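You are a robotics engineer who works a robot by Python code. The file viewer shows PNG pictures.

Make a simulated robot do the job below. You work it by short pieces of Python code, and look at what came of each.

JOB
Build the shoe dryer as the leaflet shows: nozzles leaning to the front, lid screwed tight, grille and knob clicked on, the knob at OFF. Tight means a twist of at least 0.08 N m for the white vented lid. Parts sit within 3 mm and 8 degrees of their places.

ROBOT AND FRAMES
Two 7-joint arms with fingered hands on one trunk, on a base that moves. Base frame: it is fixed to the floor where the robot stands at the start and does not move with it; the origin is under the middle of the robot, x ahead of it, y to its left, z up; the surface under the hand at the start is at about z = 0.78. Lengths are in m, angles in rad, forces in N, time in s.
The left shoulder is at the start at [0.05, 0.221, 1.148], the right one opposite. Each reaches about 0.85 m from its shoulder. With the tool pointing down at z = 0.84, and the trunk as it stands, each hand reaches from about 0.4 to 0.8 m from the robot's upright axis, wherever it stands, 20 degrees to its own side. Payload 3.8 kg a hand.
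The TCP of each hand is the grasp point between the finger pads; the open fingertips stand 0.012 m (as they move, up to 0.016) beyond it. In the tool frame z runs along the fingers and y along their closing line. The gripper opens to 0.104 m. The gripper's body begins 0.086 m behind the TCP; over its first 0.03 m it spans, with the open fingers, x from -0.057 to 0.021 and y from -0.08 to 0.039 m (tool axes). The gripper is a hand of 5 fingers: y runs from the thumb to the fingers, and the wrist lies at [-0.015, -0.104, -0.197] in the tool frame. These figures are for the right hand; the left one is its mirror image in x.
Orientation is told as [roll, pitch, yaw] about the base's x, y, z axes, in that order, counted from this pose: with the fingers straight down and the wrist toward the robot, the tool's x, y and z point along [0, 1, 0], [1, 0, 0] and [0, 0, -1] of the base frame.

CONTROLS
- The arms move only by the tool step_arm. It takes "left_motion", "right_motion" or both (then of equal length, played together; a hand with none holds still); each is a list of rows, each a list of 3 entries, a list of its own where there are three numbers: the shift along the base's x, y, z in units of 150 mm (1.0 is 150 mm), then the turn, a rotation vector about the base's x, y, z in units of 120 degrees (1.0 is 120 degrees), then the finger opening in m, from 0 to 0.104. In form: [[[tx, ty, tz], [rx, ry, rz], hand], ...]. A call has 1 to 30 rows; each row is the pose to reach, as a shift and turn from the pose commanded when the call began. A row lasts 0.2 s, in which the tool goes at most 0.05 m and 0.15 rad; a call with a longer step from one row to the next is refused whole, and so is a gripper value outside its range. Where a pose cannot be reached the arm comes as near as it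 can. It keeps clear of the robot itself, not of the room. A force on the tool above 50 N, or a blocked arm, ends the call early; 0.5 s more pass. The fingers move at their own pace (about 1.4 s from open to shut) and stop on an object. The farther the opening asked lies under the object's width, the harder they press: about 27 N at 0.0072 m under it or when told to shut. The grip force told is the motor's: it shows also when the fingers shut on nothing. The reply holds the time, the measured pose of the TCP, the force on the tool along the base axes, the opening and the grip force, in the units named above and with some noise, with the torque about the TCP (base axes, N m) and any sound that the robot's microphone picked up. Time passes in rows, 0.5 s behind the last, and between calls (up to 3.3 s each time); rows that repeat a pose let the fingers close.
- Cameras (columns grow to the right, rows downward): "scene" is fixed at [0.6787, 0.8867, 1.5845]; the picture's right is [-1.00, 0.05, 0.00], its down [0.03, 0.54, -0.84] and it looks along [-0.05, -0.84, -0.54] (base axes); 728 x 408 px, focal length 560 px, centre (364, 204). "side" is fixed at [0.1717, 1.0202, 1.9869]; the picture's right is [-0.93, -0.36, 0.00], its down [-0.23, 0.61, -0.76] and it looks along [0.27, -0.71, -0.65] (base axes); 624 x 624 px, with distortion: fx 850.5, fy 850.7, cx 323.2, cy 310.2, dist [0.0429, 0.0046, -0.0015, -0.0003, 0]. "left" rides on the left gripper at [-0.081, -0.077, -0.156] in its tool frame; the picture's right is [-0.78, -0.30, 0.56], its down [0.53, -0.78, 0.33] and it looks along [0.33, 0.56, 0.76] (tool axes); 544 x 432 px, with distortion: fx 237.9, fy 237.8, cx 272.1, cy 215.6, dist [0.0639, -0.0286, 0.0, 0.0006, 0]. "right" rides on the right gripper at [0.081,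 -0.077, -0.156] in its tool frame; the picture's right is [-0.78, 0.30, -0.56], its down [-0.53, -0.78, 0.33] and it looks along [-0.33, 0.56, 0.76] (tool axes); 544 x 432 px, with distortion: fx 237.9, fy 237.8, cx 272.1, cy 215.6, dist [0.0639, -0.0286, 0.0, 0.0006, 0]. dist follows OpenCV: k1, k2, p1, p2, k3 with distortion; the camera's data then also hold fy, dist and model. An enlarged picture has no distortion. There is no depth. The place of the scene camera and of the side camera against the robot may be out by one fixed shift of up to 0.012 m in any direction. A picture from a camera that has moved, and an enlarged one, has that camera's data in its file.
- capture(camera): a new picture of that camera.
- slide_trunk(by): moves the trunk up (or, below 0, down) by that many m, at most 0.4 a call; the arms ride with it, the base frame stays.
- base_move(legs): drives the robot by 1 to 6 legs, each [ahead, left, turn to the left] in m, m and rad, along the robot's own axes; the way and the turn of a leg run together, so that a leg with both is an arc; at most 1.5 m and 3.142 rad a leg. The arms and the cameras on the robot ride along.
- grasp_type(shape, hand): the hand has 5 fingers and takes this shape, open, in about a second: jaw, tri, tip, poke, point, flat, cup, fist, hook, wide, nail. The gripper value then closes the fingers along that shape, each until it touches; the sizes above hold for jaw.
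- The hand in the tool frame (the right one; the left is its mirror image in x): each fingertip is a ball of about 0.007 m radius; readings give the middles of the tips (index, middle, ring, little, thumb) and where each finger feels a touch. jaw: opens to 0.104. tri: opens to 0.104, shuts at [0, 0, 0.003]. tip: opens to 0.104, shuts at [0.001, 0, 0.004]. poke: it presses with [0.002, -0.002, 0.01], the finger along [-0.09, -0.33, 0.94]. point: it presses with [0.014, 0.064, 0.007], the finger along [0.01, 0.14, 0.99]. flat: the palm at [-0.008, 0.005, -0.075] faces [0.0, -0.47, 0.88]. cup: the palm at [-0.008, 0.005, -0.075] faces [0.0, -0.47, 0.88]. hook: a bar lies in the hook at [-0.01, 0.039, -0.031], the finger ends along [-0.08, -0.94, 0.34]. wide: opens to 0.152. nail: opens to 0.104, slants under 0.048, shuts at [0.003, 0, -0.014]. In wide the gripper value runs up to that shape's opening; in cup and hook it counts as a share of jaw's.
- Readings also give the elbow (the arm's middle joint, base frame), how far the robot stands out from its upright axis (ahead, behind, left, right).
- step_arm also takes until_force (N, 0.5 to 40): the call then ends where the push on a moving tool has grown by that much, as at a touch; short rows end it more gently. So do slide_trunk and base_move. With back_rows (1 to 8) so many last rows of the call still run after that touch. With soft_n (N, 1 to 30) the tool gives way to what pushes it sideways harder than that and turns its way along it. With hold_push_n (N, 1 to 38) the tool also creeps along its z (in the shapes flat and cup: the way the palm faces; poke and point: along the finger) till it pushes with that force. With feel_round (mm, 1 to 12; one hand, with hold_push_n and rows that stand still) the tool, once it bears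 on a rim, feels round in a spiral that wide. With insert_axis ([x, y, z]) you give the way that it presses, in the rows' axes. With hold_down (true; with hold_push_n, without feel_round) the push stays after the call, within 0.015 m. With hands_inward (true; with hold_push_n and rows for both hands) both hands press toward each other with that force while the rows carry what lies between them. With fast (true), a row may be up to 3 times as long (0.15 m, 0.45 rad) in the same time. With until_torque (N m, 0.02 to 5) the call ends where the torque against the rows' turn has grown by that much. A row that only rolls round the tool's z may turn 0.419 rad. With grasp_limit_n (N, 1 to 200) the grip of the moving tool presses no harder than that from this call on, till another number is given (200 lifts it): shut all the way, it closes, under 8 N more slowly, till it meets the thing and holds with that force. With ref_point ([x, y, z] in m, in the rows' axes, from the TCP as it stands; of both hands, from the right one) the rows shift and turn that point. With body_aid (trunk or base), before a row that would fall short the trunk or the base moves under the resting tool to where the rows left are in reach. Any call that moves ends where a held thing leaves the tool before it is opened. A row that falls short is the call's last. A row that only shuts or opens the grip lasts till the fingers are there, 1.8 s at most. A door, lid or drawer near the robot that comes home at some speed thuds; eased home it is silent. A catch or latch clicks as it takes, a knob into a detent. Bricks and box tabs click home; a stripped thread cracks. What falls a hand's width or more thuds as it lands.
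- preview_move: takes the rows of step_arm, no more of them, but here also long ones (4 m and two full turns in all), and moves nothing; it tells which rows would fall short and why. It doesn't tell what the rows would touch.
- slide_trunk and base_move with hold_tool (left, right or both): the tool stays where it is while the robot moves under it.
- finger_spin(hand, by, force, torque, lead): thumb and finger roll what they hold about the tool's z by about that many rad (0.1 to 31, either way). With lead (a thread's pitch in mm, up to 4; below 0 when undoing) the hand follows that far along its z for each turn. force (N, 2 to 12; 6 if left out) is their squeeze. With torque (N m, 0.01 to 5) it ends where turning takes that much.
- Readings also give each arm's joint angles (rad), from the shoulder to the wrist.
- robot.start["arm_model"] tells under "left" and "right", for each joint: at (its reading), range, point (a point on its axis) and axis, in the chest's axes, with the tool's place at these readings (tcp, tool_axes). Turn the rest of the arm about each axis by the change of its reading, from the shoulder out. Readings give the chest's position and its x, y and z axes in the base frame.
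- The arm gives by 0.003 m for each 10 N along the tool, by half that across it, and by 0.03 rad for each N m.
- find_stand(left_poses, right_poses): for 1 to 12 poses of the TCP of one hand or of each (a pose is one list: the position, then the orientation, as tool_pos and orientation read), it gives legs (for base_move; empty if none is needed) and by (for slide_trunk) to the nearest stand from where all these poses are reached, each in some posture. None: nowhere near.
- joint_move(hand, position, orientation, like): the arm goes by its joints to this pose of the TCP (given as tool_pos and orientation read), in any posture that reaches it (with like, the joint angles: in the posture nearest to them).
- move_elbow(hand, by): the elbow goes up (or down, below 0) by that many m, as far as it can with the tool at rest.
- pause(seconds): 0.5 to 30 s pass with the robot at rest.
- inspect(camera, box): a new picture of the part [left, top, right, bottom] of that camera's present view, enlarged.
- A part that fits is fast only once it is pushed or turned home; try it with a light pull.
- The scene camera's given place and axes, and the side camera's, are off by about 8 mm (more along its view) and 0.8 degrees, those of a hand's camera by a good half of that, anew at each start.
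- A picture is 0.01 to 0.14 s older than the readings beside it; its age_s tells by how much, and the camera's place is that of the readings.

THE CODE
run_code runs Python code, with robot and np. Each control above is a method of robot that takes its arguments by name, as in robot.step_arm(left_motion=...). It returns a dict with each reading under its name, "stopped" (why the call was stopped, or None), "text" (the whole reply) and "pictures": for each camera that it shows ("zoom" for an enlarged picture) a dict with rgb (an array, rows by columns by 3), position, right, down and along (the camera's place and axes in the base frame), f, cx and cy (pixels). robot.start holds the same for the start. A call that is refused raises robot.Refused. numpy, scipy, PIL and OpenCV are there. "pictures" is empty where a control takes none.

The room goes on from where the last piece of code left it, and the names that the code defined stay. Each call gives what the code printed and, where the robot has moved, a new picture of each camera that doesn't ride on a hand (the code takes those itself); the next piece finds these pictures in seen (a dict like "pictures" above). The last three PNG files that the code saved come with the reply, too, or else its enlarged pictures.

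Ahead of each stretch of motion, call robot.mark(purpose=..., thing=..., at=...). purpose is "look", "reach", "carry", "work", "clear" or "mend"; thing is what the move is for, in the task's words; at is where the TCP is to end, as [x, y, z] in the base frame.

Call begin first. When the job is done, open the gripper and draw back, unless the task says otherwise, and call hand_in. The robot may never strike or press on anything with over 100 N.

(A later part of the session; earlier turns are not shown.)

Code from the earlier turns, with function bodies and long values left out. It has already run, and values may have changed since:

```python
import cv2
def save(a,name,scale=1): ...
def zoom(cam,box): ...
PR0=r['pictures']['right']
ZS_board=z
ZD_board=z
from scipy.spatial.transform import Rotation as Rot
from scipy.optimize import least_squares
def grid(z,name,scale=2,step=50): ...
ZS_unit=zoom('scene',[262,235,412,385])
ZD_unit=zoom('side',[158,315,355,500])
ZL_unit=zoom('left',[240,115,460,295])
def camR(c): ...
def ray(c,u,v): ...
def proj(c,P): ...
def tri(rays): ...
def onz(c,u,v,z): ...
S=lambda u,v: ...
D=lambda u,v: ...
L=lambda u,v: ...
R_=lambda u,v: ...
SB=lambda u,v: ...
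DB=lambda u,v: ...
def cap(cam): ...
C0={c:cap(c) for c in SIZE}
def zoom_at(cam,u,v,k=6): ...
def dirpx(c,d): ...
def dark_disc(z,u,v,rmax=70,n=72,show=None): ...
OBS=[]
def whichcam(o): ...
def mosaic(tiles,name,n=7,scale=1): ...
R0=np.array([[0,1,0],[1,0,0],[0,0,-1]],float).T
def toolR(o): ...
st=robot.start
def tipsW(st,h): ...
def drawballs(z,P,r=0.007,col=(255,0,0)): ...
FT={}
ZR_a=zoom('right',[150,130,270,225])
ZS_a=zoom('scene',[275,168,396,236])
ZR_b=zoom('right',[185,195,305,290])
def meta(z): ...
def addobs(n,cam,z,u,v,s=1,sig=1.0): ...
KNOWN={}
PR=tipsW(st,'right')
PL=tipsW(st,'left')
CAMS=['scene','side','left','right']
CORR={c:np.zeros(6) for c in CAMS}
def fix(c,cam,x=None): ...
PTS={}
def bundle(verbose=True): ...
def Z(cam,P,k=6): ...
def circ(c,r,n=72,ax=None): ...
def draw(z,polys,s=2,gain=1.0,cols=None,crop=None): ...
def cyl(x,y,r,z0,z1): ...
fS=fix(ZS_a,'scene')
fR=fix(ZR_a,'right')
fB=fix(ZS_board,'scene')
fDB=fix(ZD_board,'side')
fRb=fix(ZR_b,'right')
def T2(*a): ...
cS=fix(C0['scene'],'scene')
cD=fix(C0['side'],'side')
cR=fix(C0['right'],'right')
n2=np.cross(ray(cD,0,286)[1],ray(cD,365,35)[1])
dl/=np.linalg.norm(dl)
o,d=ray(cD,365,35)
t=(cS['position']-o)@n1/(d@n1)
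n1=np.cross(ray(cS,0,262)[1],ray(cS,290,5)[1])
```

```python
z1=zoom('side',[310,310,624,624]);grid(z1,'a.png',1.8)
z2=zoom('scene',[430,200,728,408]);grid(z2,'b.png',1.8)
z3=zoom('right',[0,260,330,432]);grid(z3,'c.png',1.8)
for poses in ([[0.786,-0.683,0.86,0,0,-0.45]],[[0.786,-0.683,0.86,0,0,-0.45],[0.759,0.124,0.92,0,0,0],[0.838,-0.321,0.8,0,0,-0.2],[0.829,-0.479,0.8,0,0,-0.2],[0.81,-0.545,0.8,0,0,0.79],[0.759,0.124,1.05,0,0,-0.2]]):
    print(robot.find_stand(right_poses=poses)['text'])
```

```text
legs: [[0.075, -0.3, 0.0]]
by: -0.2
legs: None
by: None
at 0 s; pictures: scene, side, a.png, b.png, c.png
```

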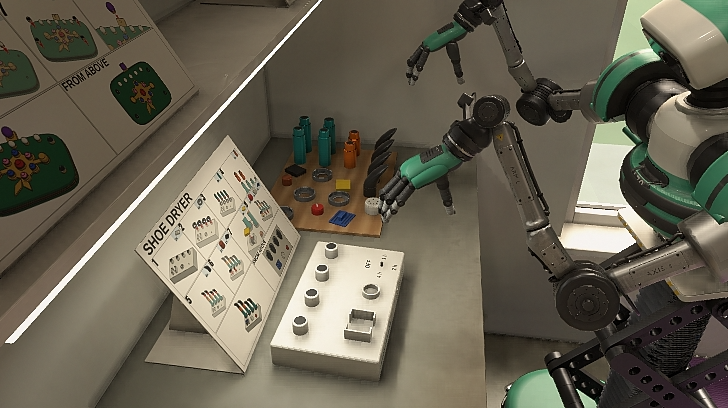

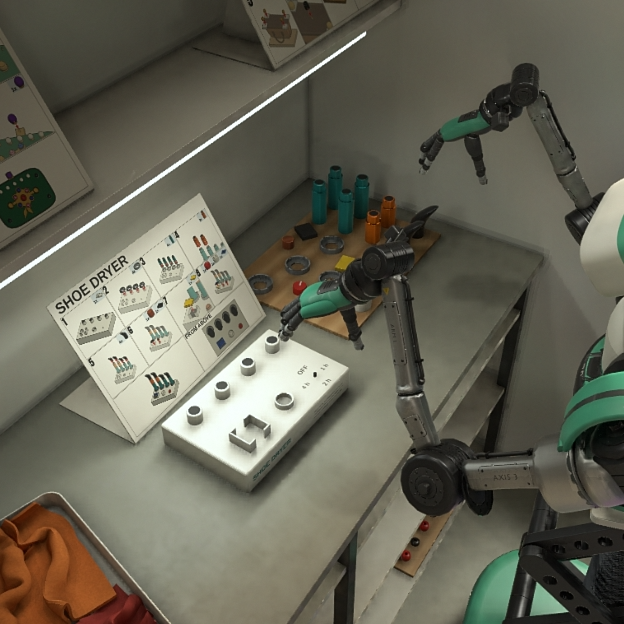

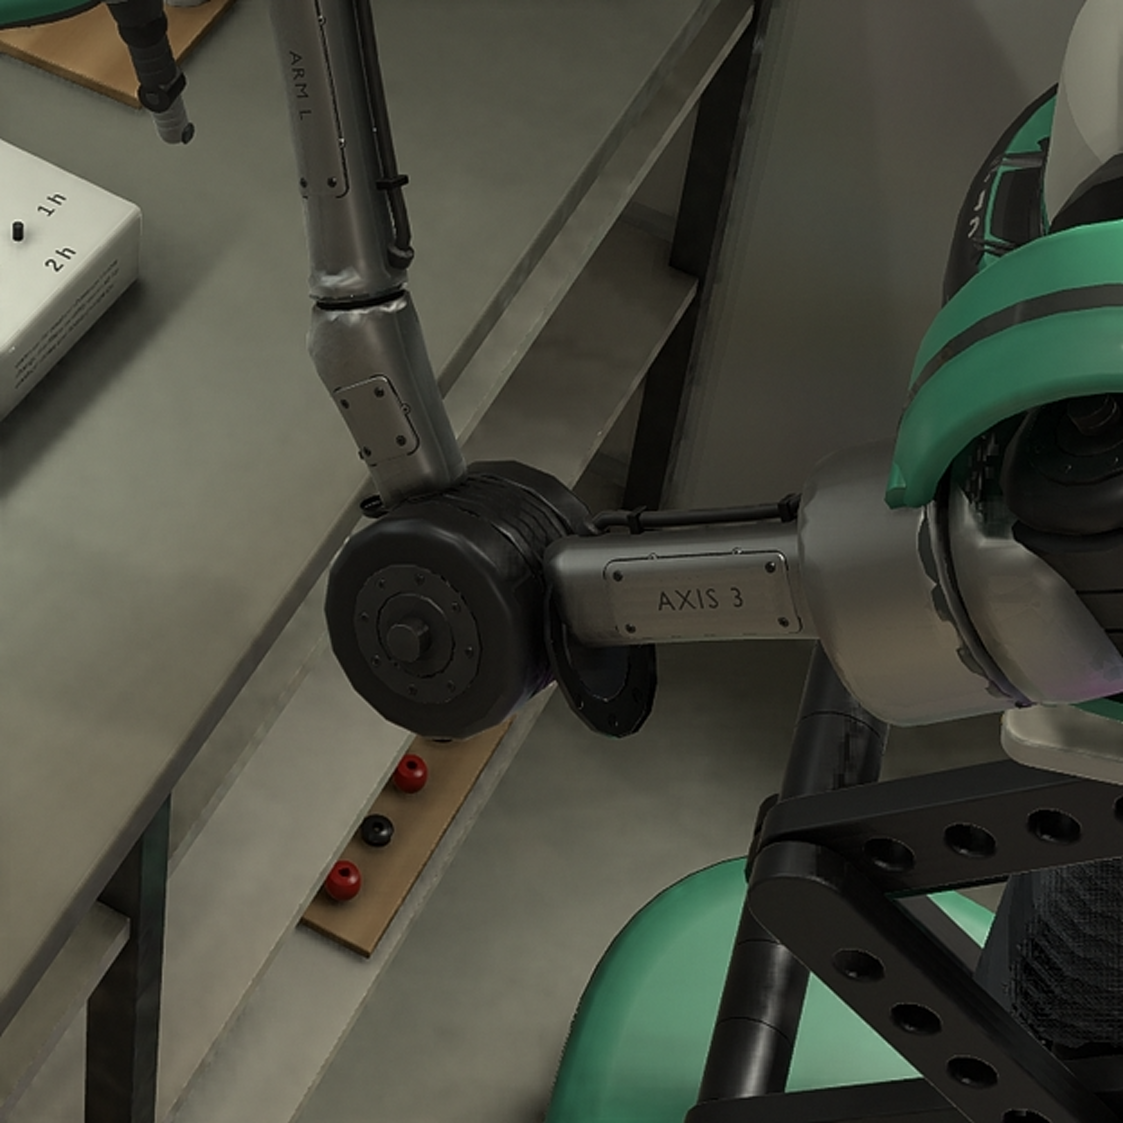

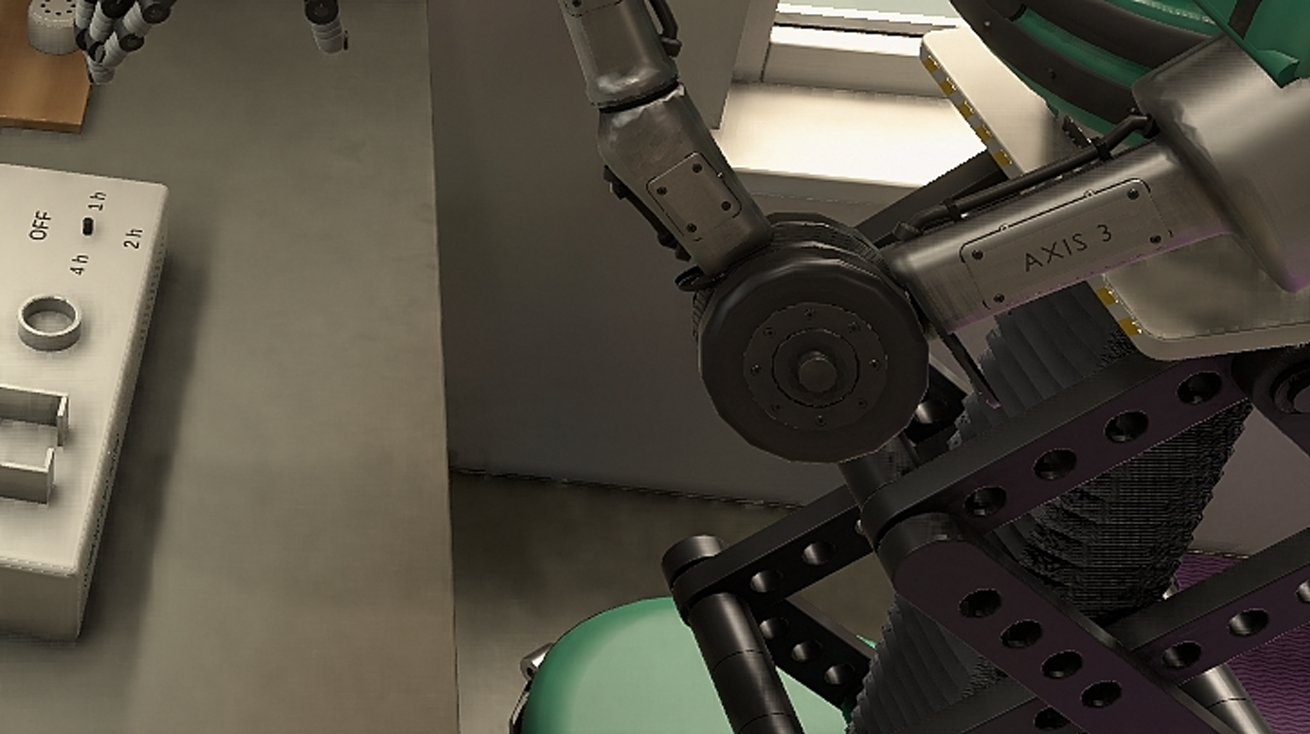

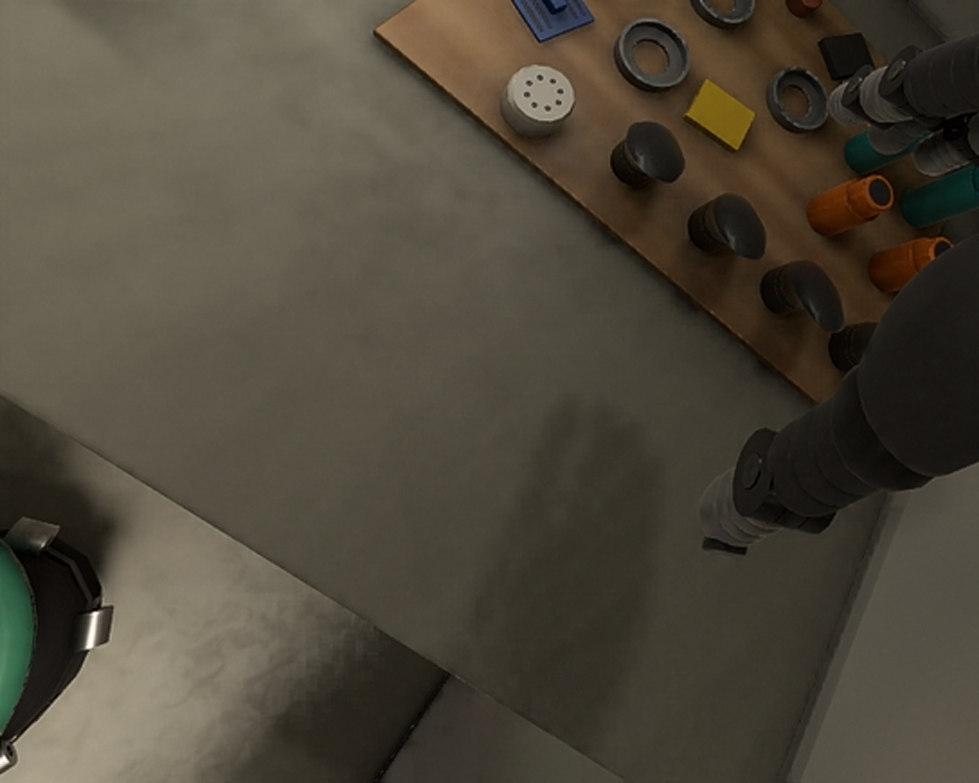

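```python
th=np.radians(-11.7); U=np.array([np.cos(th),np.sin(th),0]);V=np.array([-np.sin(th),np.cos(th),0]);EZ=np.array([0,0,1.])
def uv(P): P=np.array(P); return np.array([P@U,P@V,P[2]])
def W(u,v,z): return u*U+v*V+z*EZ
f1=fix(z1,'side');f2=fix(z2,'scene');f3=fix(z3,'right')
def onp(c,u,v,n,d0):
    o,d=ray(c,u,v); return o+d*(d0-o@n)/(d@n)
print('table edge',[uv(p) for p in [onz(f2,429/1.8,5/1.8,.778),onz(f2,458/1.8,730/1.8,.778),onz(f3,0,393/1.8,.778),onz(f3,620/1.8,778/1.8,.778),onz(f1,0,1005/1.8,.778),onz(f1,440/1.8,385/1.8,.778)]])
print('wall@floor',[uv(p) for p in [onz(f2,455/1.8,470/1.8,0),onz(f2,820/1.8,508/1.8,0),onz(f3,448/1.8,676/1.8,0),onz(f3,378/1.8,780/1.8,0)]])
print('wall@table',[uv(p) for p in [onz(f3,887/1.8,497/1.8,.778),onz(f3,790/1.8,778/1.8,.778),onz(fB,358/2,188/2,.778),onz(fB,1280/2,250/2,.778),onz(fDB,394/1.8,172/1.8,.778),onz(fDB,1123/1.8,400/1.8,.778)]])
for u0 in (0.39,0.41,0.43):
  print('u0',u0,[uv(onp(f1,a/1.8,b/1.8,U,u0)) for a,b in [(697,280),(129,918),(290,1120),(560,690),(168,800),(155,1120)]])
for z in (0.08,0.12): print('wheel',z,onz(f3,112/1.8,612/1.8,z),onz(f3,57/1.8,524/1.8,z),onz(f3,100/1.8,645/1.8,z),onz(f2,522/1.8,660/1.8,z))
for z in (0.2,0.25,0.3): print('cover',z,onz(f3,35/1.8,620/1.8,z),onz(f2,530/1.8,700/1.8,z),onz(f1,548/1.8,1110/1.8,z),onz(f1,600/1.8,950/1.8,z),onz(f1,700/1.8,868/1.8,z))
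print('scissor joint',T2((f1,790,885,1.8),(f2,915,555,1.8)))
grid(zoom('left',[120,330,544,432]),'a.png',2)
print(uv(PTS['t3']),uv(PTS['t4']),uv(PTS['t1']),uv(PTS['s1']),uv(PTS['s4']))
```

```text
table edge [array([ 0.3833, -0.3152,  0.778 ]), array([0.3756, 0.3458, 0.778 ]), array([ 0.3825, -0.1412,  0.778 ]), array([ 0.3865, -0.5094,  0.778 ]), array([0.3739, 0.4237, 0.778 ]), array([ 0.3772, -0.0083,  0.778 ])]
wall@floor [array([ 0.2656, -0.6123, -0.    ]), array([-0.119 , -0.6196, -0.    ]), array([ 0.3129, -0.6196,  0.    ]), array([ 0.1948, -0.6201,  0.    ])]
wall@table [array([ 0.6099, -0.6076,  0.778 ]), array([ 0.4301, -0.6175,  0.778 ]), array([ 1.0482, -0.6001,  0.778 ]), array([ 0.5324, -0.6094,  0.778 ]), array([ 1.0484, -0.6017,  0.778 ]), array([ 0.6516, -0.6173,  0.778 ])]
u0 0.39 [array([ 0.39  , -0.5008,  0.424 ]), array([0.39  , 0.2838, 0.6488]), array([0.39  , 0.0624, 0.1235]), array([ 0.39  , -0.3525,  0.1158]), array([0.39  , 0.2487, 0.7061]), array([0.39  , 0.2473, 0.4009])]
u0 0.41 [array([ 0.41  , -0.5724,  0.3509]), array([0.41  , 0.2488, 0.5863]), array([0.41  , 0.0171, 0.0363]), array([ 0.41  , -0.4172,  0.0283]), array([0.41  , 0.2121, 0.6462]), array([0.41  , 0.2106, 0.3268])]
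u0 0.43 [array([ 0.43  , -0.644 ,  0.2778]), array([0.43  , 0.2138, 0.5237]), array([ 0.43  , -0.0283, -0.0508]), array([ 0.43  , -0.4819, -0.0592]), array([0.43  , 0.1754, 0.5863]), array([0.43  , 0.174 , 0.2526])]
wheel 0.08 [ 0.1644 -0.2779  0.08  ] [ 0.2214 -0.1801  0.08  ] [ 0.1362 -0.2877  0.08  ] [ 0.1551 -0.3347  0.08  ]
wheel 0.12 [ 0.1713 -0.2796  0.12  ] [ 0.2264 -0.1851  0.12  ] [ 0.1441 -0.2891  0.12  ] [ 0.1689 -0.3028  0.12  ]
cover 0.2 [ 0.1649 -0.2327  0.2   ] [ 0.2003 -0.1977  0.2   ] [ 0.235  -0.0399  0.2   ] [ 0.2302 -0.1639  0.2   ] [ 0.1812 -0.2494  0.2   ]
cover 0.25 [ 0.1745 -0.2373  0.25  ] [ 0.2175 -0.1593  0.25  ] [ 0.2333 -0.0103  0.25  ] [ 0.2285 -0.1308  0.25  ] [ 0.1809 -0.214   0.25  ]
cover 0.3 [ 0.184  -0.2419  0.3   ] [ 0.2346 -0.1208  0.3   ] [0.2315 0.0193 0.3   ] [ 0.2269 -0.0977  0.3   ] [ 0.1806 -0.1785  0.3   ]
scissor joint (array([0.1368, 0.1171, 0.7253]), array([0.1, 0.1]))
[ 0.9079 -0.5091  0.8991] [ 0.8325 -0.5096  0.8991] [ 0.9071 -0.4338  0.8991] [0.7183 0.2756 0.8585] [0.7085 0.0473 0.8585]
at 0 s; pictures: a.png
```

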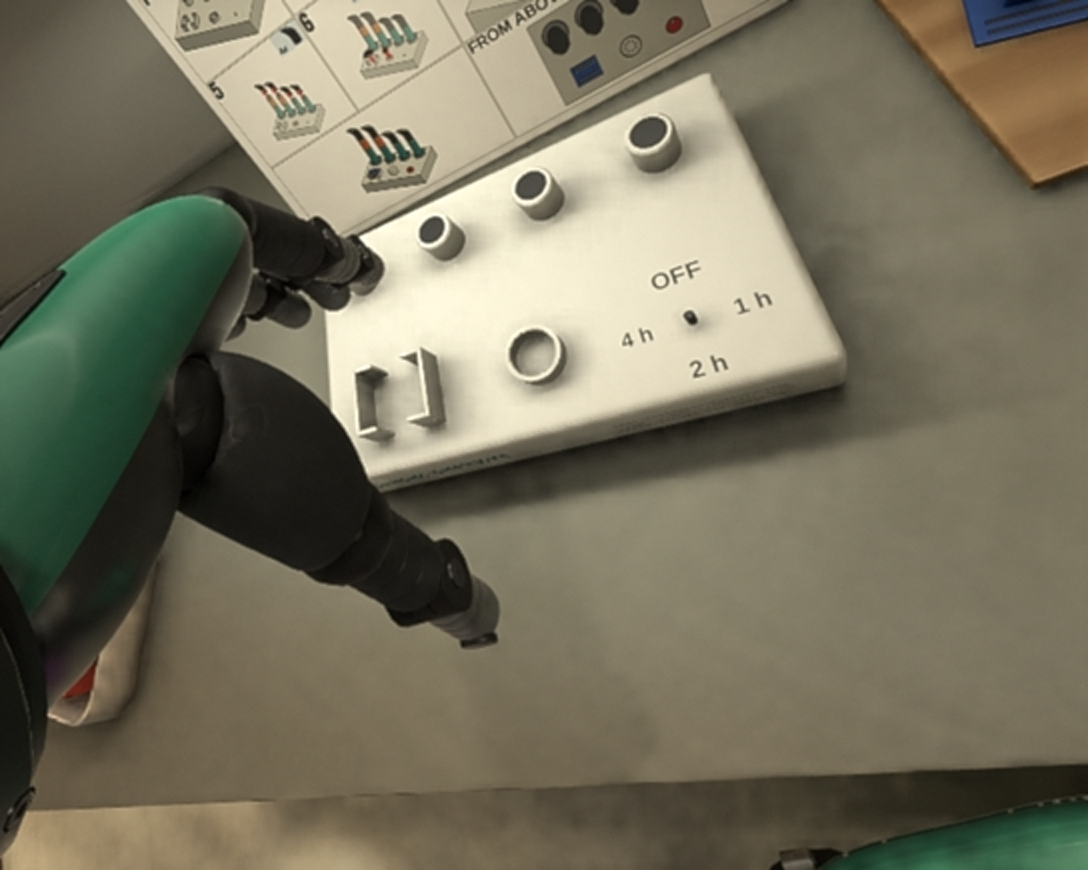

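```python
p0=np.array(st['right_tool_pos'])
for x,z in [(0.70,.8),(0.74,.8),(0.77,.8),(0.8,.8),(0.85,.8),(0.8,.87),(0.8,0.6),(0.9,0.6)]:
    d=(np.array([x,-0.221,z])-p0)/0.15
    r=robot.preview_move(right_motion=[[d.tolist(),[0,0,0],0.08]]); print(x,z,r['text'])
    print('   ',robot.find_stand(right_poses=[[x,-0.221,z,0,0,0]])['text'].replace('\n',' '))
```

```text
0.7 0.8 every row is in reach
right fingertips at the last pose, as now bent (base frame): [[0.758, -0.215, 0.798], [0.759, -0.232, 0.797], [0.759, -0.249, 0.801], [0.757, -0.264, 0.82], [0.641, -0.221, 0.799]]
    legs: [[0.075, 0.0, 0.0]] by: 0.0
0.74 0.8 every row is in reach
right fingertips at the last pose, as now bent (base frame): [[0.798, -0.215, 0.798], [0.799, -0.232, 0.797], [0.799, -0.249, 0.801], [0.797, -0.264, 0.82], [0.681, -0.221, 0.799]]
    legs: [[0.075, 0.0, 0.0]] by: -0.1
0.77 0.8 right hand would fall short: row 1 (row 1: the arm is stretched; short by 0.014 m and 0.0 rad; the last pose is in reach with the trunk moved by -0.1 m; with body_aid the robot looks for a place from which the rows are in reach)
right fingertips at the last pose, as now bent (base frame): [[0.828, -0.215, 0.798], [0.829, -0.232, 0.797], [0.829, -0.249, 0.801], [0.827, -0.264, 0.82], [0.711, -0.221, 0.799]]
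    legs: [[0.15, 0.0, 0.0]] by: 0.0
0.8 0.8 right hand would fall short: row 1 (row 1: the arm is stretched; short by 0.051 m and 0.0 rad; the last pose is in reach with the trunk moved by -0.2 m; with body_aid the robot looks for a place from which the rows are in reach)
right fingertips at the last pose, as now bent (base frame): [[0.858, -0.215, 0.798], [0.859, -0.232, 0.797], [0.859, -0.249, 0.801], [0.857, -0.264, 0.82], [0.741, -0.221, 0.799]]
    legs: [[0.075, 0.0, 0.0]] by: -0.2
0.85 0.8 right hand would fall short: row 1 (row 1: the arm is stretched; short by 0.11 m and 0.0 rad; the last pose is in reach with the trunk moved by -0.2 m; with body_aid the robot looks for a place from which the rows are in reach)
right fingertips at the last pose, as now bent (base frame): [[0.908, -0.215, 0.798], [0.909, -0.232, 0.797], [0.909, -0.249, 0.801], [0.907, -0.264, 0.82], [0.791, -0.221, 0.799]]
    legs: [[0.15, 0.0, 0.0]] by: -0.2
0.8 0.87 right hand would fall short: row 1 (row 1: the arm is stretched; short by 0.035 m and 0.0 rad; the last pose is in reach with the trunk moved by -0.1 m; with body_aid the robot looks for a place from which the rows are in reach)
right fingertips at the last pose, as now bent (base frame): [[0.858, -0.215, 0.868], [0.859, -0.232, 0.867], [0.859, -0.249, 0.871], [0.857, -0.264, 0.89], [0.741, -0.221, 0.869]]
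    legs: [[0.15, 0.0, 0.0]] by: 0.0
0.8 0.6 right hand would fall short: row 1 (row 1: the arm is stretched; short by 0.137 m and 0.0 rad; the last pose is in reach with the trunk moved by -0.2 m; with body_aid the robot looks for a place from which the rows are in reach)
right fingertips at the last pose, as now bent (base frame): [[0.858, -0.215, 0.598], [0.859, -0.232, 0.597], [0.859, -0.249, 0.601], [0.857, -0.264, 0.62], [0.741, -0.221, 0.599]]
    legs: [[0.075, 0.0, 0.0]] by: -0.2
0.9 0.6 right hand would fall short: row 1 (row 1: the arm is stretched; short by 0.241 m and 0.0 rad; no clear posture reaches the last pose from here; it does with the base 0.2 m ahead and 0.0 to the left and the trunk moved by -0.15; with body_aid the robot looks for a place from which the rows are in reach)
right fingertips at the last pose, as now bent (base frame): [[0.958, -0.215, 0.598], [0.959, -0.232, 0.597], [0.959, -0.249, 0.601], [0.957, -0.264, 0.62], [0.841, -0.221, 0.599]]
    legs: [[0.15, 0.0, 0.0]] by: -0.2
at 0 s; pictures: scene, side
```

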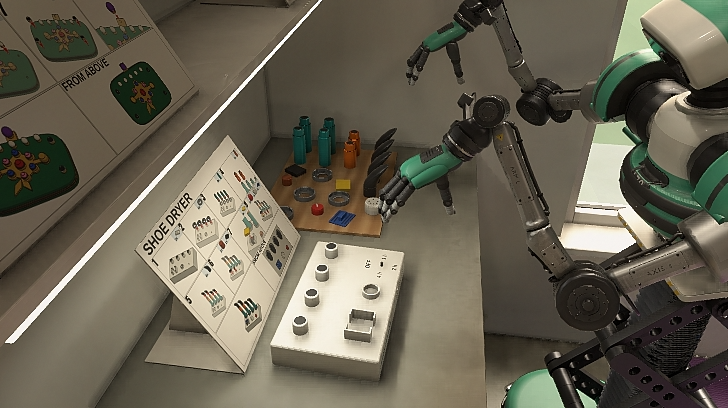

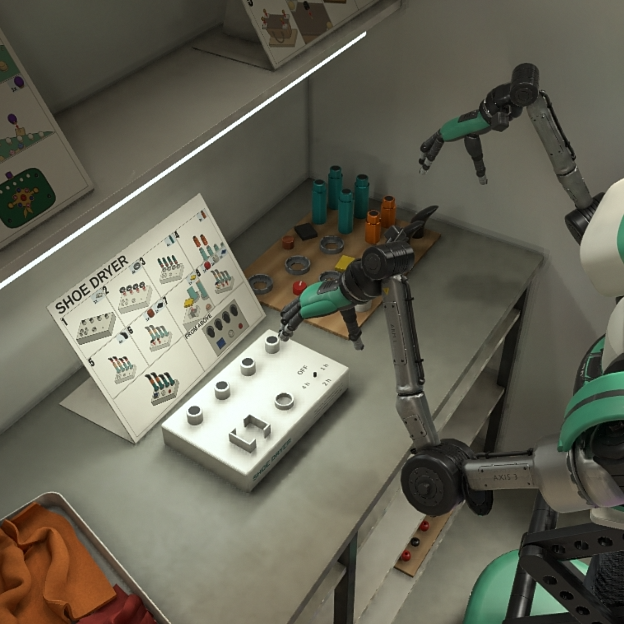

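```python
import re
for z in (0.8,0.9,1.0):
  for x in np.arange(0.76,0.93,0.02):
    d=(np.array([x,-0.221,z])-p0)/0.15
    t=robot.preview_move(right_motion=[[d.tolist(),[0,0,0],0.08]])['text'].split('\n')[0]
    print(round(x,2),z,t[38:].replace('; with body_aid the robot looks for a place from which the rows are in reach',''))
AM=robot.start['arm_model']
def fk(h,q):
    m=AM[h]; T=np.eye(4); pts=[]
    for i in range(7):
        p=np.array(m['point'][i]);a=np.array(m['axis'][i]);a=a/np.linalg.norm(a)
        pts.append(T[:3,:3]@p+T[:3,3])
        Ri=cv2.Rodrigues(a*(q[i]-m['at'][i]))[0]; Ti=np.eye(4);Ti[:3,:3]=Ri;Ti[:3,3]=p-Ri@p;T=T@Ti
    return T[:3,:3]@np.array(m['tcp'])+T[:3,3],T[:3,:3]@np.array(m['tool_axes']).T,np.array(pts)
print(fk('right',AM['right']['at']))
print(fk('right',[0,0,0,0,0,0,0]))
```

```text
0.76 0.8 
0.78 0.8 w 1: the arm is stretched; short by 0.025 m and 0.0 rad; the last pose is in reach with the trunk moved by -0.15 m)
0.8 0.8 w 1: the arm is stretched; short by 0.051 m and 0.0 rad; the last pose is in reach with the trunk moved by -0.2 m)
0.82 0.8 w 1: the arm is stretched; short by 0.074 m and 0.0 rad; the last pose is in reach with the trunk moved by -0.15 m)
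0.84 0.8 w 1: the arm is stretched; short by 0.097 m and 0.0 rad; the last pose is in reach with the trunk moved by -0.15 m)
0.86 0.8 w 1: the arm is stretched; short by 0.121 m and 0.0 rad; the last pose is in reach with the trunk moved by -0.2 m)
0.88 0.8 w 1: the arm is stretched; short by 0.142 m and 0.0 rad; no clear posture reaches the last pose from here; it does with the base 0.1 m ahead and 0.0 to the left and the trunk moved by -0.15)
0.9 0.8 w 1: the arm is stretched; short by 0.167 m and 0.0 rad; no clear posture reaches the last pose from here; it does with the base 0.2 m ahead and 0.0 to the left)
0.92 0.8 w 1: the arm is stretched; short by 0.188 m and 0.0 rad; no clear posture reaches the last pose from here; it does with the base 0.2 m ahead and 0.0 to the left and the trunk moved by -0.15)
0.76 0.9 
0.78 0.9 w 1: the arm is stretched; short by 0.007 m and 0.0 rad; the last pose is in reach with the trunk moved by -0.15 m)
0.8 0.9 w 1: the arm is stretched; short by 0.031 m and 0.0 rad; the last pose is in reach with the trunk moved by -0.1 m)
0.82 0.9 w 1: the arm is stretched; short by 0.056 m and 0.0 rad; the last pose is in reach with the trunk moved by -0.15 m)
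0.84 0.9 w 1: the arm is stretched; short by 0.08 m and 0.0 rad; no clear posture reaches the last pose from here; it does with the base 0.1 m ahead and 0.0 to the left and the trunk moved by -0.15)
0.86 0.9 w 1: the arm is stretched; short by 0.104 m and 0.0 rad; no clear posture reaches the last pose from here; it does with the base 0.1 m ahead and 0.0 to the left and the trunk moved by -0.15)
0.88 0.9 w 1: the arm is stretched; short by 0.127 m and 0.0 rad; no clear posture reaches the last pose from here; it does with the base 0.1 m ahead and 0.0 to the left and the trunk moved by -0.15)
0.9 0.9 w 1: the arm is stretched; short by 0.151 m and 0.0 rad; no clear posture reaches the last pose from here; it does with the base 0.2 m ahead and 0.0 to the left)
0.92 0.9 w 1: the arm is stretched; short by 0.171 m and 0.0 rad; no clear posture reaches the last pose from here; it does with the base 0.2 m ahead and 0.0 to the left)
0.76 1.0 
0.78 1.0 w 1: the arm is stretched; short by 0.007 m and 0.0 rad; the last pose is in reach with the trunk moved by -0.05 m)
0.8 1.0 w 1: the arm is stretched; short by 0.031 m and 0.0 rad; no clear posture reaches the last pose from here; it does with the base 0.1 m ahead and 0.0 to the left; it does with the tool turned by [0.0, -0.524, 0.0] rad about the base axes)
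0.82 1.0 w 1: the arm is stretched; short by 0.055 m and 0.0 rad; no clear posture reaches the last pose from here; it does with the base 0.1 m ahead and 0.0 to the left)
0.84 1.0 w 1: the arm is stretched; short by 0.079 m and 0.0 rad; no clear posture reaches the last pose from here; it does with the base 0.1 m ahead and 0.0 to the left and the trunk moved by -0.15)
0.86 1.0 w 1: the arm is stretched; short by 0.102 m and 0.0 rad; no clear posture reaches the last pose from here; it does with the base 0.2 m ahead and 0.0 to the left)
0.88 1.0 w 1: the arm is stretched; short by 0.125 m and 0.0 rad; no clear posture reaches the last pose from here; it does with the base 0.2 m ahead and 0.0 to the left)
0.9 1.0 w 1: the arm is stretched; short by 0.146 m and 0.0 rad; no clear posture reaches the last pose from here; it does with the base 0.2 m ahead and 0.0 to the left)
0.92 1.0 w 1: the arm is stretched; short by 0.169 m and 0.0 rad; no clear posture reaches the last pose from here; it does with the base 0.2 m ahead and 0.0 to the left)
(array([ 0.4367, -0.4156,  0.0167]), array([[ 0.    ,  0.9902,  0.14  ],
       [ 1.    , -0.0001,  0.0001],
       [ 0.0001,  0.14  , -0.9902]]), array([[ 0.0397, -0.152 ,  0.0002],
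       [ 0.0397, -0.221 ,  0.0002],
       [ 0.0732, -0.2929, -0.037 ],
       [ 0.168 , -0.4652, -0.0998],
       [ 0.2236, -0.4706, -0.0062],
       [ 0.3056, -0.4306,  0.1973],
       [ 0.3446, -0.4306,  0.1585]]))
(array([ 0.0047, -0.2061, -0.84  ]), array([[-0.0001,  0.7988, -0.6017],
       [ 1.    , -0.    , -0.    ],
       [ 0.    , -0.6017, -0.7988]]), array([[ 0.0397, -0.152 ,  0.0002],
       [ 0.0397, -0.221 ,  0.0002],
       [ 0.0397, -0.221 , -0.0874],
       [ 0.0694, -0.221 , -0.2917],
       [ 0.0397, -0.2211, -0.3966],
       [ 0.0398, -0.221 , -0.6196],
       [ 0.0399, -0.2211, -0.6746]]))
at 0 s; pictures: scene, side
```

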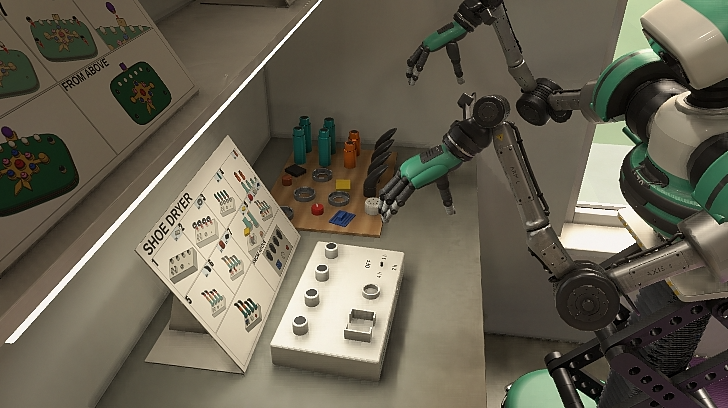

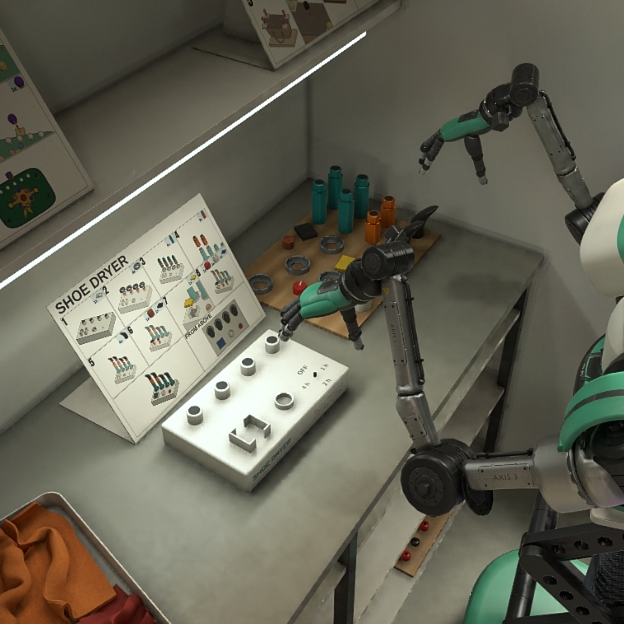

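```python
def Rz(a): return Rot.from_euler('z',a).as_matrix()
def HR(yaw_deg,pitch=0,roll=0):  # hand rotation, yaw relative to room
    return Rz(th+np.radians(yaw_deg))@Rot.from_euler('xy',[roll,pitch],degrees=True).as_matrix()@R0
def ik(h,chest,p,R,q0,wpost=0.0,qn=None,mar=0.03):
    cp,cR=chest; pt=cR.T@(p-cp); Rt=cR.T@R; rg=np.array(AM[h]['range']); qn=np.array(q0 if qn is None else qn)
    def res(q):
        a,b,_=fk(h,q); return np.concatenate([(a-pt),0.2*cv2.Rodrigues(Rt.T@b)[0].ravel(),0.001*(q-qn)])
    s=least_squares(res,np.clip(q0,rg[:,0]+mar+1e-3,rg[:,1]-mar-1e-3),bounds=(rg[:,0]+mar,rg[:,1]-mar),max_nfev=60)
    a,b,pts=fk(h,s.x); return s.x,np.linalg.norm(res(s.x)[:6]),pts@cR.T+cp
def chest_at(u0,v0,hd,low):
    R=Rz(th+np.radians(hd)); return W(u0,v0,1.1533-low)+R@np.array([0.011+0.42*low,0,0]),R@Rot.from_euler('y',0.14+1.0*low).as_matrix()
tests={'t3':(.908,-.509,.865,-22),'t3up':(.89,-.49,.92,-22),'t1':(.907,-.434,.865,-15),'ringD':(.886,-.144,.8,0),'ringC':(.75,-.24,.8,0),'cart':(.909,-.301,.805,0),'blk':(.905,-.37,.798,57),
's1ring':(.718,.276,.85,45),'s1tube':(.718,.276,.95,45),'s1ext':(.718,.276,1.0,45),'s1noz':(.718,.276,1.04,75),'s4noz-':(.708,.047,.99,-80),'n1':(.68,-.284,.82,75),'n3':(.68,-.434,.82,75),'n4':(.68,-.509,.82,-80),
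'tray':(.61,.256,.845,-2.5),'well':(.606,.155,.855,20),'shaft':(.596,.066,.85,20),'lid':(.654,-.208,.805,0),'knob':(.794,-.177,.8,-46)}
qs=np.array(AM['right']['at'])
for stand in [(0.07,-0.11,30,0.10),(0.06,-0.13,40,0.10)]:
    ch=chest_at(*stand); print(stand,'shoulder',uv(ch[0]+ch[1]@np.array([0.0397,-0.221,0])))
    for n,(u,v,z,y) in tests.items():
        q,e,pts=ik('right',ch,W(u,v,z),HR(y),qs)
        print('  %-7s err %.4f'%(n,e),np.round(q,2),'elbow',np.round(uv(pts[3]),3),'d',round(np.linalg.norm(pts[5]-pts[1]),3))
```

```text
(0.07, -0.11, 30, 0.1) shoulder [ 0.2598 -0.2556  1.0439]
  t3      err 0.0000 [ 1.09  1.07 -0.    0.83  0.53 -1.28  0.22] elbow [ 0.496 -0.415  0.974] d 0.592
  t3up    err 0.0000 [ 1.08  1.11  0.02  1.    0.54 -1.45  0.28] elbow [ 0.491 -0.425  0.98 ] d 0.572
  t1      err 0.0000 [ 0.98  1.01  0.03  1.04  0.55 -1.36  0.26] elbow [ 0.493 -0.408  0.951] d 0.567
  ringD   err 0.0000 [ 1.01  0.61 -0.22  1.28  0.33 -1.41  0.49] elbow [ 0.505 -0.301  0.889] d 0.533
  ringC   err 0.0000 [ 0.32  0.76  0.26  1.99  0.49 -1.58  0.54] elbow [ 0.402 -0.413  0.841] d 0.388
  cart    err 0.0000 [ 0.91  0.83 -0.02  1.17  0.55 -1.3   0.22] elbow [ 0.494 -0.369  0.908] d 0.55
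  blk     err 0.0105 [ 1.54  0.87 -0.08  0.19  0.91 -1.38 -1.36] elbow [ 0.536 -0.352  1.021] d 0.623
  s1ring  err 0.0000 [ 1.45 -0.13 -0.54  0.77  0.34 -1.27  0.23] elbow [ 0.475 -0.072  0.965] d 0.596
  s1tube  err 0.0000 [ 1.68 -0.13 -0.58  0.67  0.48 -1.37  0.23] elbow [ 0.482 -0.064  1.032] d 0.605
  s1ext   err 0.0001 [ 1.83 -0.2  -0.46  0.49  0.41 -1.39  0.16] elbow [ 0.468 -0.052  1.076] d 0.616
  s1noz   err 0.0159 [ 2.02 -0.19 -0.41  0.19  0.77 -1.32 -0.47] elbow [ 0.462 -0.062  1.131] d 0.623
  s4noz-  err 0.0001 [ 2.37  0.04 -2.4   0.78  2.04 -1.98  2.3 ] elbow [ 0.48  -0.118  1.181] d 0.596
  n1      err 0.0000 [ 0.31  0.7   0.65  1.81  1.26 -1.88 -0.86] elbow [ 0.394 -0.411  0.834] d 0.43
  n3      err 0.0000 [ 0.19  0.85  0.93  1.49  1.32 -1.98 -1.2 ] elbow [ 0.385 -0.455  0.869] d 0.497
  n4      err 0.0000 [-0.27  1.02  0.83  1.87  0.47 -1.98  1.53] elbow [ 0.348 -0.505  0.918] d 0.417
  tray    err 0.0000 [ 1.31 -0.21 -0.78  1.11 -0.03 -1.85  1.22] elbow [ 0.441 -0.057  0.928] d 0.558
  well    err 0.0001 [ 1.09  0.17 -0.71  1.76  0.19 -1.88  0.87] elbow [ 0.477 -0.166  0.869] d 0.441
  shaft   err 0.0000 [ 0.9   0.37 -0.58  2.09  0.25 -1.95  0.83] elbow [ 0.47  -0.238  0.84 ] d 0.365
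  lid     err 0.0000 [ 0.13  0.67  0.3   2.35  0.41 -1.75  0.67] elbow [ 0.356 -0.416  0.818] d 0.294
  knob    err 0.0000 [ 0.87  0.62 -0.27  1.6   0.05 -1.96  1.29] elbow [ 0.485 -0.313  0.865] d 0.475
(0.06, -0.13, 40, 0.1) shoulder [ 0.2722 -0.2404  1.0439]
  t3      err 0.0000 [ 0.6   1.24  0.4   0.88  0.65 -1.27  0.25] elbow [ 0.494 -0.42   0.976] d 0.586
  t3up    err 0.0000 [ 0.58  1.24  0.51  1.05  0.58 -1.45  0.27] elbow [ 0.492 -0.423  0.978] d 0.567
  t1      err 0.0000 [ 0.62  1.1   0.46  1.1   0.53 -1.39  0.23] elbow [ 0.497 -0.399  0.941] d 0.56
  ringD   err 0.0000 [ 0.82  0.8  -0.05  1.37  0.41 -1.42  0.53] elbow [ 0.511 -0.312  0.889] d 0.518
  ringC   err 0.0000 [ 0.15  0.65  0.59  2.04  0.43 -1.63  0.44] elbow [ 0.399 -0.383  0.821] d 0.376
  cart    err 0.0000 [ 0.61  0.98  0.26  1.24  0.62 -1.3   0.25] elbow [ 0.495 -0.375  0.908] d 0.539
  blk     err 0.0062 [ 1.44  1.06  0.06  0.2   0.89 -1.42 -1.38] elbow [ 0.545 -0.345  1.02 ] d 0.623
  s1ring  err 0.0000 [ 1.36  0.09 -0.49  0.96  0.35 -1.35  0.26] elbow [ 0.491 -0.074  0.941] d 0.577
  s1tube  err 0.0001 [ 1.6   0.11 -0.58  0.88  0.49 -1.46  0.28] elbow [ 0.505 -0.066  1.007] d 0.586
  s1ext   err 0.0000 [ 1.71  0.05 -0.51  0.77  0.45 -1.51  0.23] elbow [ 0.498 -0.053  1.042] d 0.597
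  s1noz   err 0.0035 [ 2.04  0.   -0.61  0.2   0.94 -1.37 -0.46] elbow [ 0.475 -0.048  1.133] d 0.623
  s4noz-  err 0.0158 [ 2.31 -0.37  2.24  0.76 -2.83 -1.82  1.77] elbow [ 0.414 -0.012  1.161] d 0.597
  n1      err 0.0000 [ 0.21  0.63  0.94  1.84  1.2  -1.98 -0.91] elbow [ 0.403 -0.381  0.822] d 0.423
  n3      err 0.0000 [-0.08  0.82  1.24  1.49  1.36 -1.98 -1.22] elbow [ 0.386 -0.449  0.872] d 0.496
  n4      err 0.0000 [-0.47  0.86  1.12  1.89  0.42 -1.98  1.46] elbow [ 0.348 -0.488  0.905] d 0.412
  tray    err 0.0000 [ 1.27 -0.02 -0.7   1.24 -0.03 -1.91  1.23] elbow [ 0.456 -0.053  0.913] d 0.539
  well    err 0.0000 [ 1.04  0.36 -0.62  1.85  0.24 -1.91  0.92] elbow [ 0.495 -0.167  0.868] d 0.421
  shaft   err 0.0000 [ 0.81  0.53 -0.43  2.16  0.29 -1.97  0.87] elbow [ 0.484 -0.24   0.841] d 0.345
  lid     err 0.0000 [-0.    0.51  0.58  2.4   0.36 -1.78  0.54] elbow [ 0.346 -0.383  0.798] d 0.281
  knob    err 0.0000 [ 0.68  0.58  0.09  1.68 -0.13 -1.98  1.14] elbow [ 0.477 -0.281  0.838] d 0.459
at 0 s; pictures: none, as the robot has not moved
```

```python
from scipy.ndimage import map_coordinates
def frame(ax):
    ax=np.array(ax,float);ax/=np.linalg.norm(ax); a=np.cross([0,1,0],ax);a/=np.linalg.norm(a); return np.array([a,np.cross(ax,a),ax]).T
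def arc(c,r,cam,part='all',Fm=np.eye(3),n=48):
    d=Fm.T@(cam-c); a0=np.arctan2(d[1],d[0]); h=np.arccos(min(1,r/np.hypot(d[0],d[1]))) if np.hypot(d[0],d[1])>r else 1.5
    if part=='all': a=a0+np.linspace(-np.pi,np.pi,n)
    elif part=='near': a=a0+np.linspace(-h,h,n//2)*0.95
    elif part=='far': a=a0+np.pi+np.linspace(-1,1,n//2)*(np.pi-h)*0.95
    else: a=a0+np.linspace(part[0],part[1],n//2)
    return c+np.stack([r*np.cos(a),r*np.sin(a),0*a],1)@Fm.T
def sil(c,r,h0,h1,cam,Fm=np.eye(3),n=14):
    d=Fm.T@(cam-c); a0=np.arctan2(d[1],d[0]); h=np.arccos(min(1,r/np.hypot(d[0],d[1])))
    return [c+np.stack([np.full(n,r*np.cos(a0+s*h)),np.full(n,r*np.sin(a0+s*h)),np.linspace(h0,h1,n)],1)@Fm.T for s in (-1,1)]
def efit(model,p0,pics,ws=(10,5,3,2),prior=None,minG=1.5,mask=None,name=None,crop=360,s=1.5,gain=1.4):
    p=np.array(p0,float); p0=p.copy()
    G=[cv2.GaussianBlur(255*(z['rgb']/255.).astype(np.float32)**0.7,(0,0),1.0) for z in pics]
    for w in ws:
        data=[]
        for z,g in zip(pics,G):
            polys=model(p,z['position']); UV=[np.atleast_2d(proj(z,P)) for P in polys]
            T_=np.vstack([np.gradient(a,axis=0) for a in UV]); A=np.vstack(UV); T_/=np.linalg.norm(T_,axis=1)[:,None]+1e-9; N=np.stack([-T_[:,1],T_[:,0]],1)
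            t=np.arange(-w-1,w+1.01,0.25); X=A[:,None,:]+t[None,:,None]*N[:,None,:]
            prof=sum(cv2.remap(g,(X[...,0]+k*T_[:,None,0]).astype(np.float32),(X[...,1]+k*T_[:,None,1]).astype(np.float32),cv2.INTER_LINEAR) for k in (-1.5,0,1.5))/3
            gr=np.linalg.norm(prof[:,8:]-prof[:,:-8],axis=2)/2; tt=t[4:-4]
            j=np.argmax(gr*np.exp(-0.5*(tt/(w*1.0))**2),1); 
            for _ in range(3):
                ii=np.arange(len(j)); jl=np.maximum(j-1,0);jr=np.minimum(j+1,len(tt)-1); j=np.where(gr[ii,jl]>gr[ii,j],jl,np.where(gr[ii,jr]>gr[ii,j],jr,j))
            ok=(gr[ii,j]>minG)&(j>0)&(j<len(tt)-1)&(A[:,0]>3)&(A[:,1]>3)&(A[:,0]<g.shape[1]-3)&(A[:,1]<g.shape[0]-3)
            if mask is not None: ok&=mask(z,np.vstack(polys),A)
            data.append((A+tt[j][:,None]*N,N,ok))
        def res(q):
            r=[(((np.vstack([np.atleast_2d(proj(z,P)) for P in model(q,z['position'])])-E)*N).sum(1))[ok] for z,(E,N,ok) in zip(pics,data)]
            if prior is not None: r.append((q-p0)/np.array(prior))
            return np.concatenate(r)
        sol=least_squares(res,p,loss='cauchy',f_scale=max(0.5,w/5),x_scale=1e-3,max_nfev=40); p=sol.x
    r=res(p); info=(round(float(np.median(np.abs(r))),2),int((np.abs(r)<1).sum()),len(r))
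    tiles=[]
    for z in pics:
        polys=model(p,z['position']); tiles.append(draw(z,polys,s=s,gain=gain,crop=(np.vstack(polys).mean(0),crop)))
    return p,info,tiles
def ring_model(p,cam,Fm=np.eye(3)):
    c=np.array(p[:3]); ro,ri,rh,H,tb=p[3:8]; e=Fm[:,2]
    return [arc(c+H*e,ro,cam,'all',Fm),arc(c+H*e,ri,cam,'all',Fm),arc(c,ro,cam,'near',Fm),arc(c+tb*e,rh,cam,'far',Fm)]
RINGS={}
TT=[]
for n,P,cams in [('C',(0.6859,-0.387),['right','scene']),('A',(0.7781,-0.4123),['right','scene','side']),('B',(0.7327,-0.5154),['right','scene','side']),('D',(0.838,-0.321),['right','side'])]:
    pics=[Z(c,np.array([*P,.795])) for c in cams]
    p0=[*P,0.7885,.029,.026,.015,.013,.003]
    if n=='D': p0[:2]=T2((fDB,135,733,1.8),(fix(PR0,'right'),441,264,2))[0][:2]
    p,info,t=efit(ring_model,p0,pics,ws=(5,3,2,2)); print(n,p,info); TT+=t; RINGS[n]=p
mosaic(TT,'a.png',4)
def spig_model(p,cam):
    c=np.array(p[:3]); r,zt,rd=p[3:6]
    return [arc(c,r,cam,'near'),*sil(c,r,.002,zt-c[2]-.004,cam),arc(np.array([c[0],c[1],zt]),rd,cam)]
TT=[]
for n,cams in [('s4',['right','left','scene','side']),('s3',['right','left','scene','side'])]:
    pics=[Z(c,PTS[n]-[0,0,.01]) for c in cams]
    p,info,t=efit(spig_model,[*PTS[n][:2],.834,.014,.8585,.0105],pics); print(n,p,info); TT+=t
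mosaic(TT,'b.png',4)
def tube_model(p,cam,Fm=np.eye(3)):
    c=np.array(p[:3]); R,Hs,r,H,rd=p[3:8]; e=Fm[:,2]
    return [arc(c,R,cam,'near',Fm),*sil(c,R,.002,Hs-.003,cam,Fm),arc(c+Hs*e,R,cam,'near',Fm),*sil(c,r,Hs+.006,H-.004,cam,Fm,n=6),arc(c+H*e,rd,cam,'all',Fm)]
TT=[]
for n,cams,Hs,H in [('t2',['scene','side'],.088,.111),('t1',['scene','side'],.088,.111),('o1',['scene','side','right'],.053,.075)]:
    pics=[Z(c,PTS[n]-[0,0,H/2]) for c in cams]
    p,info,t=efit(tube_model,[*PTS[n][:2],.788,.018,Hs,.014,H,.0105],pics,ws=(6,4,3,2),crop=460); print(n,p,info); TT+=t
mosaic(TT,'c.png',4)
```

```text
C [ 0.6864 -0.3876  0.7889  0.029   0.026   0.0152  0.0129  0.003 ] (0.24, 277, 284)
A [ 0.7785 -0.4127  0.7891  0.029   0.026   0.0152  0.0129  0.003 ] (0.24, 421, 430)
B [ 0.733  -0.5148  0.7888  0.029   0.026   0.0152  0.013   0.003 ] (0.25, 408, 427)
D [ 0.8306 -0.3184  0.7878  0.0274  0.0274  0.0151  0.013   0.0047] (0.34, 195, 229)
s4 [ 0.7035 -0.0973  0.8341  0.0144  0.8585  0.011 ] (0.25, 374, 395)
s3 [ 0.7222 -0.0235  0.8342  0.0144  0.8585  0.011 ] (0.25, 383, 399)
t2 [ 0.7263 -0.5938  0.789   0.0181  0.0867  0.0146  0.1102  0.0109] (0.24, 230, 248)
t1 [ 0.8002 -0.6083  0.7891  0.018   0.0905  0.0146  0.1103  0.0109] (0.25, 245, 271)
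o1 [ 0.6525 -0.5795  0.7886  0.018   0.0554  0.0146  0.0752  0.0109] (0.24, 377, 402)
at 0 s; pictures: a.png, b.png, c.png
```

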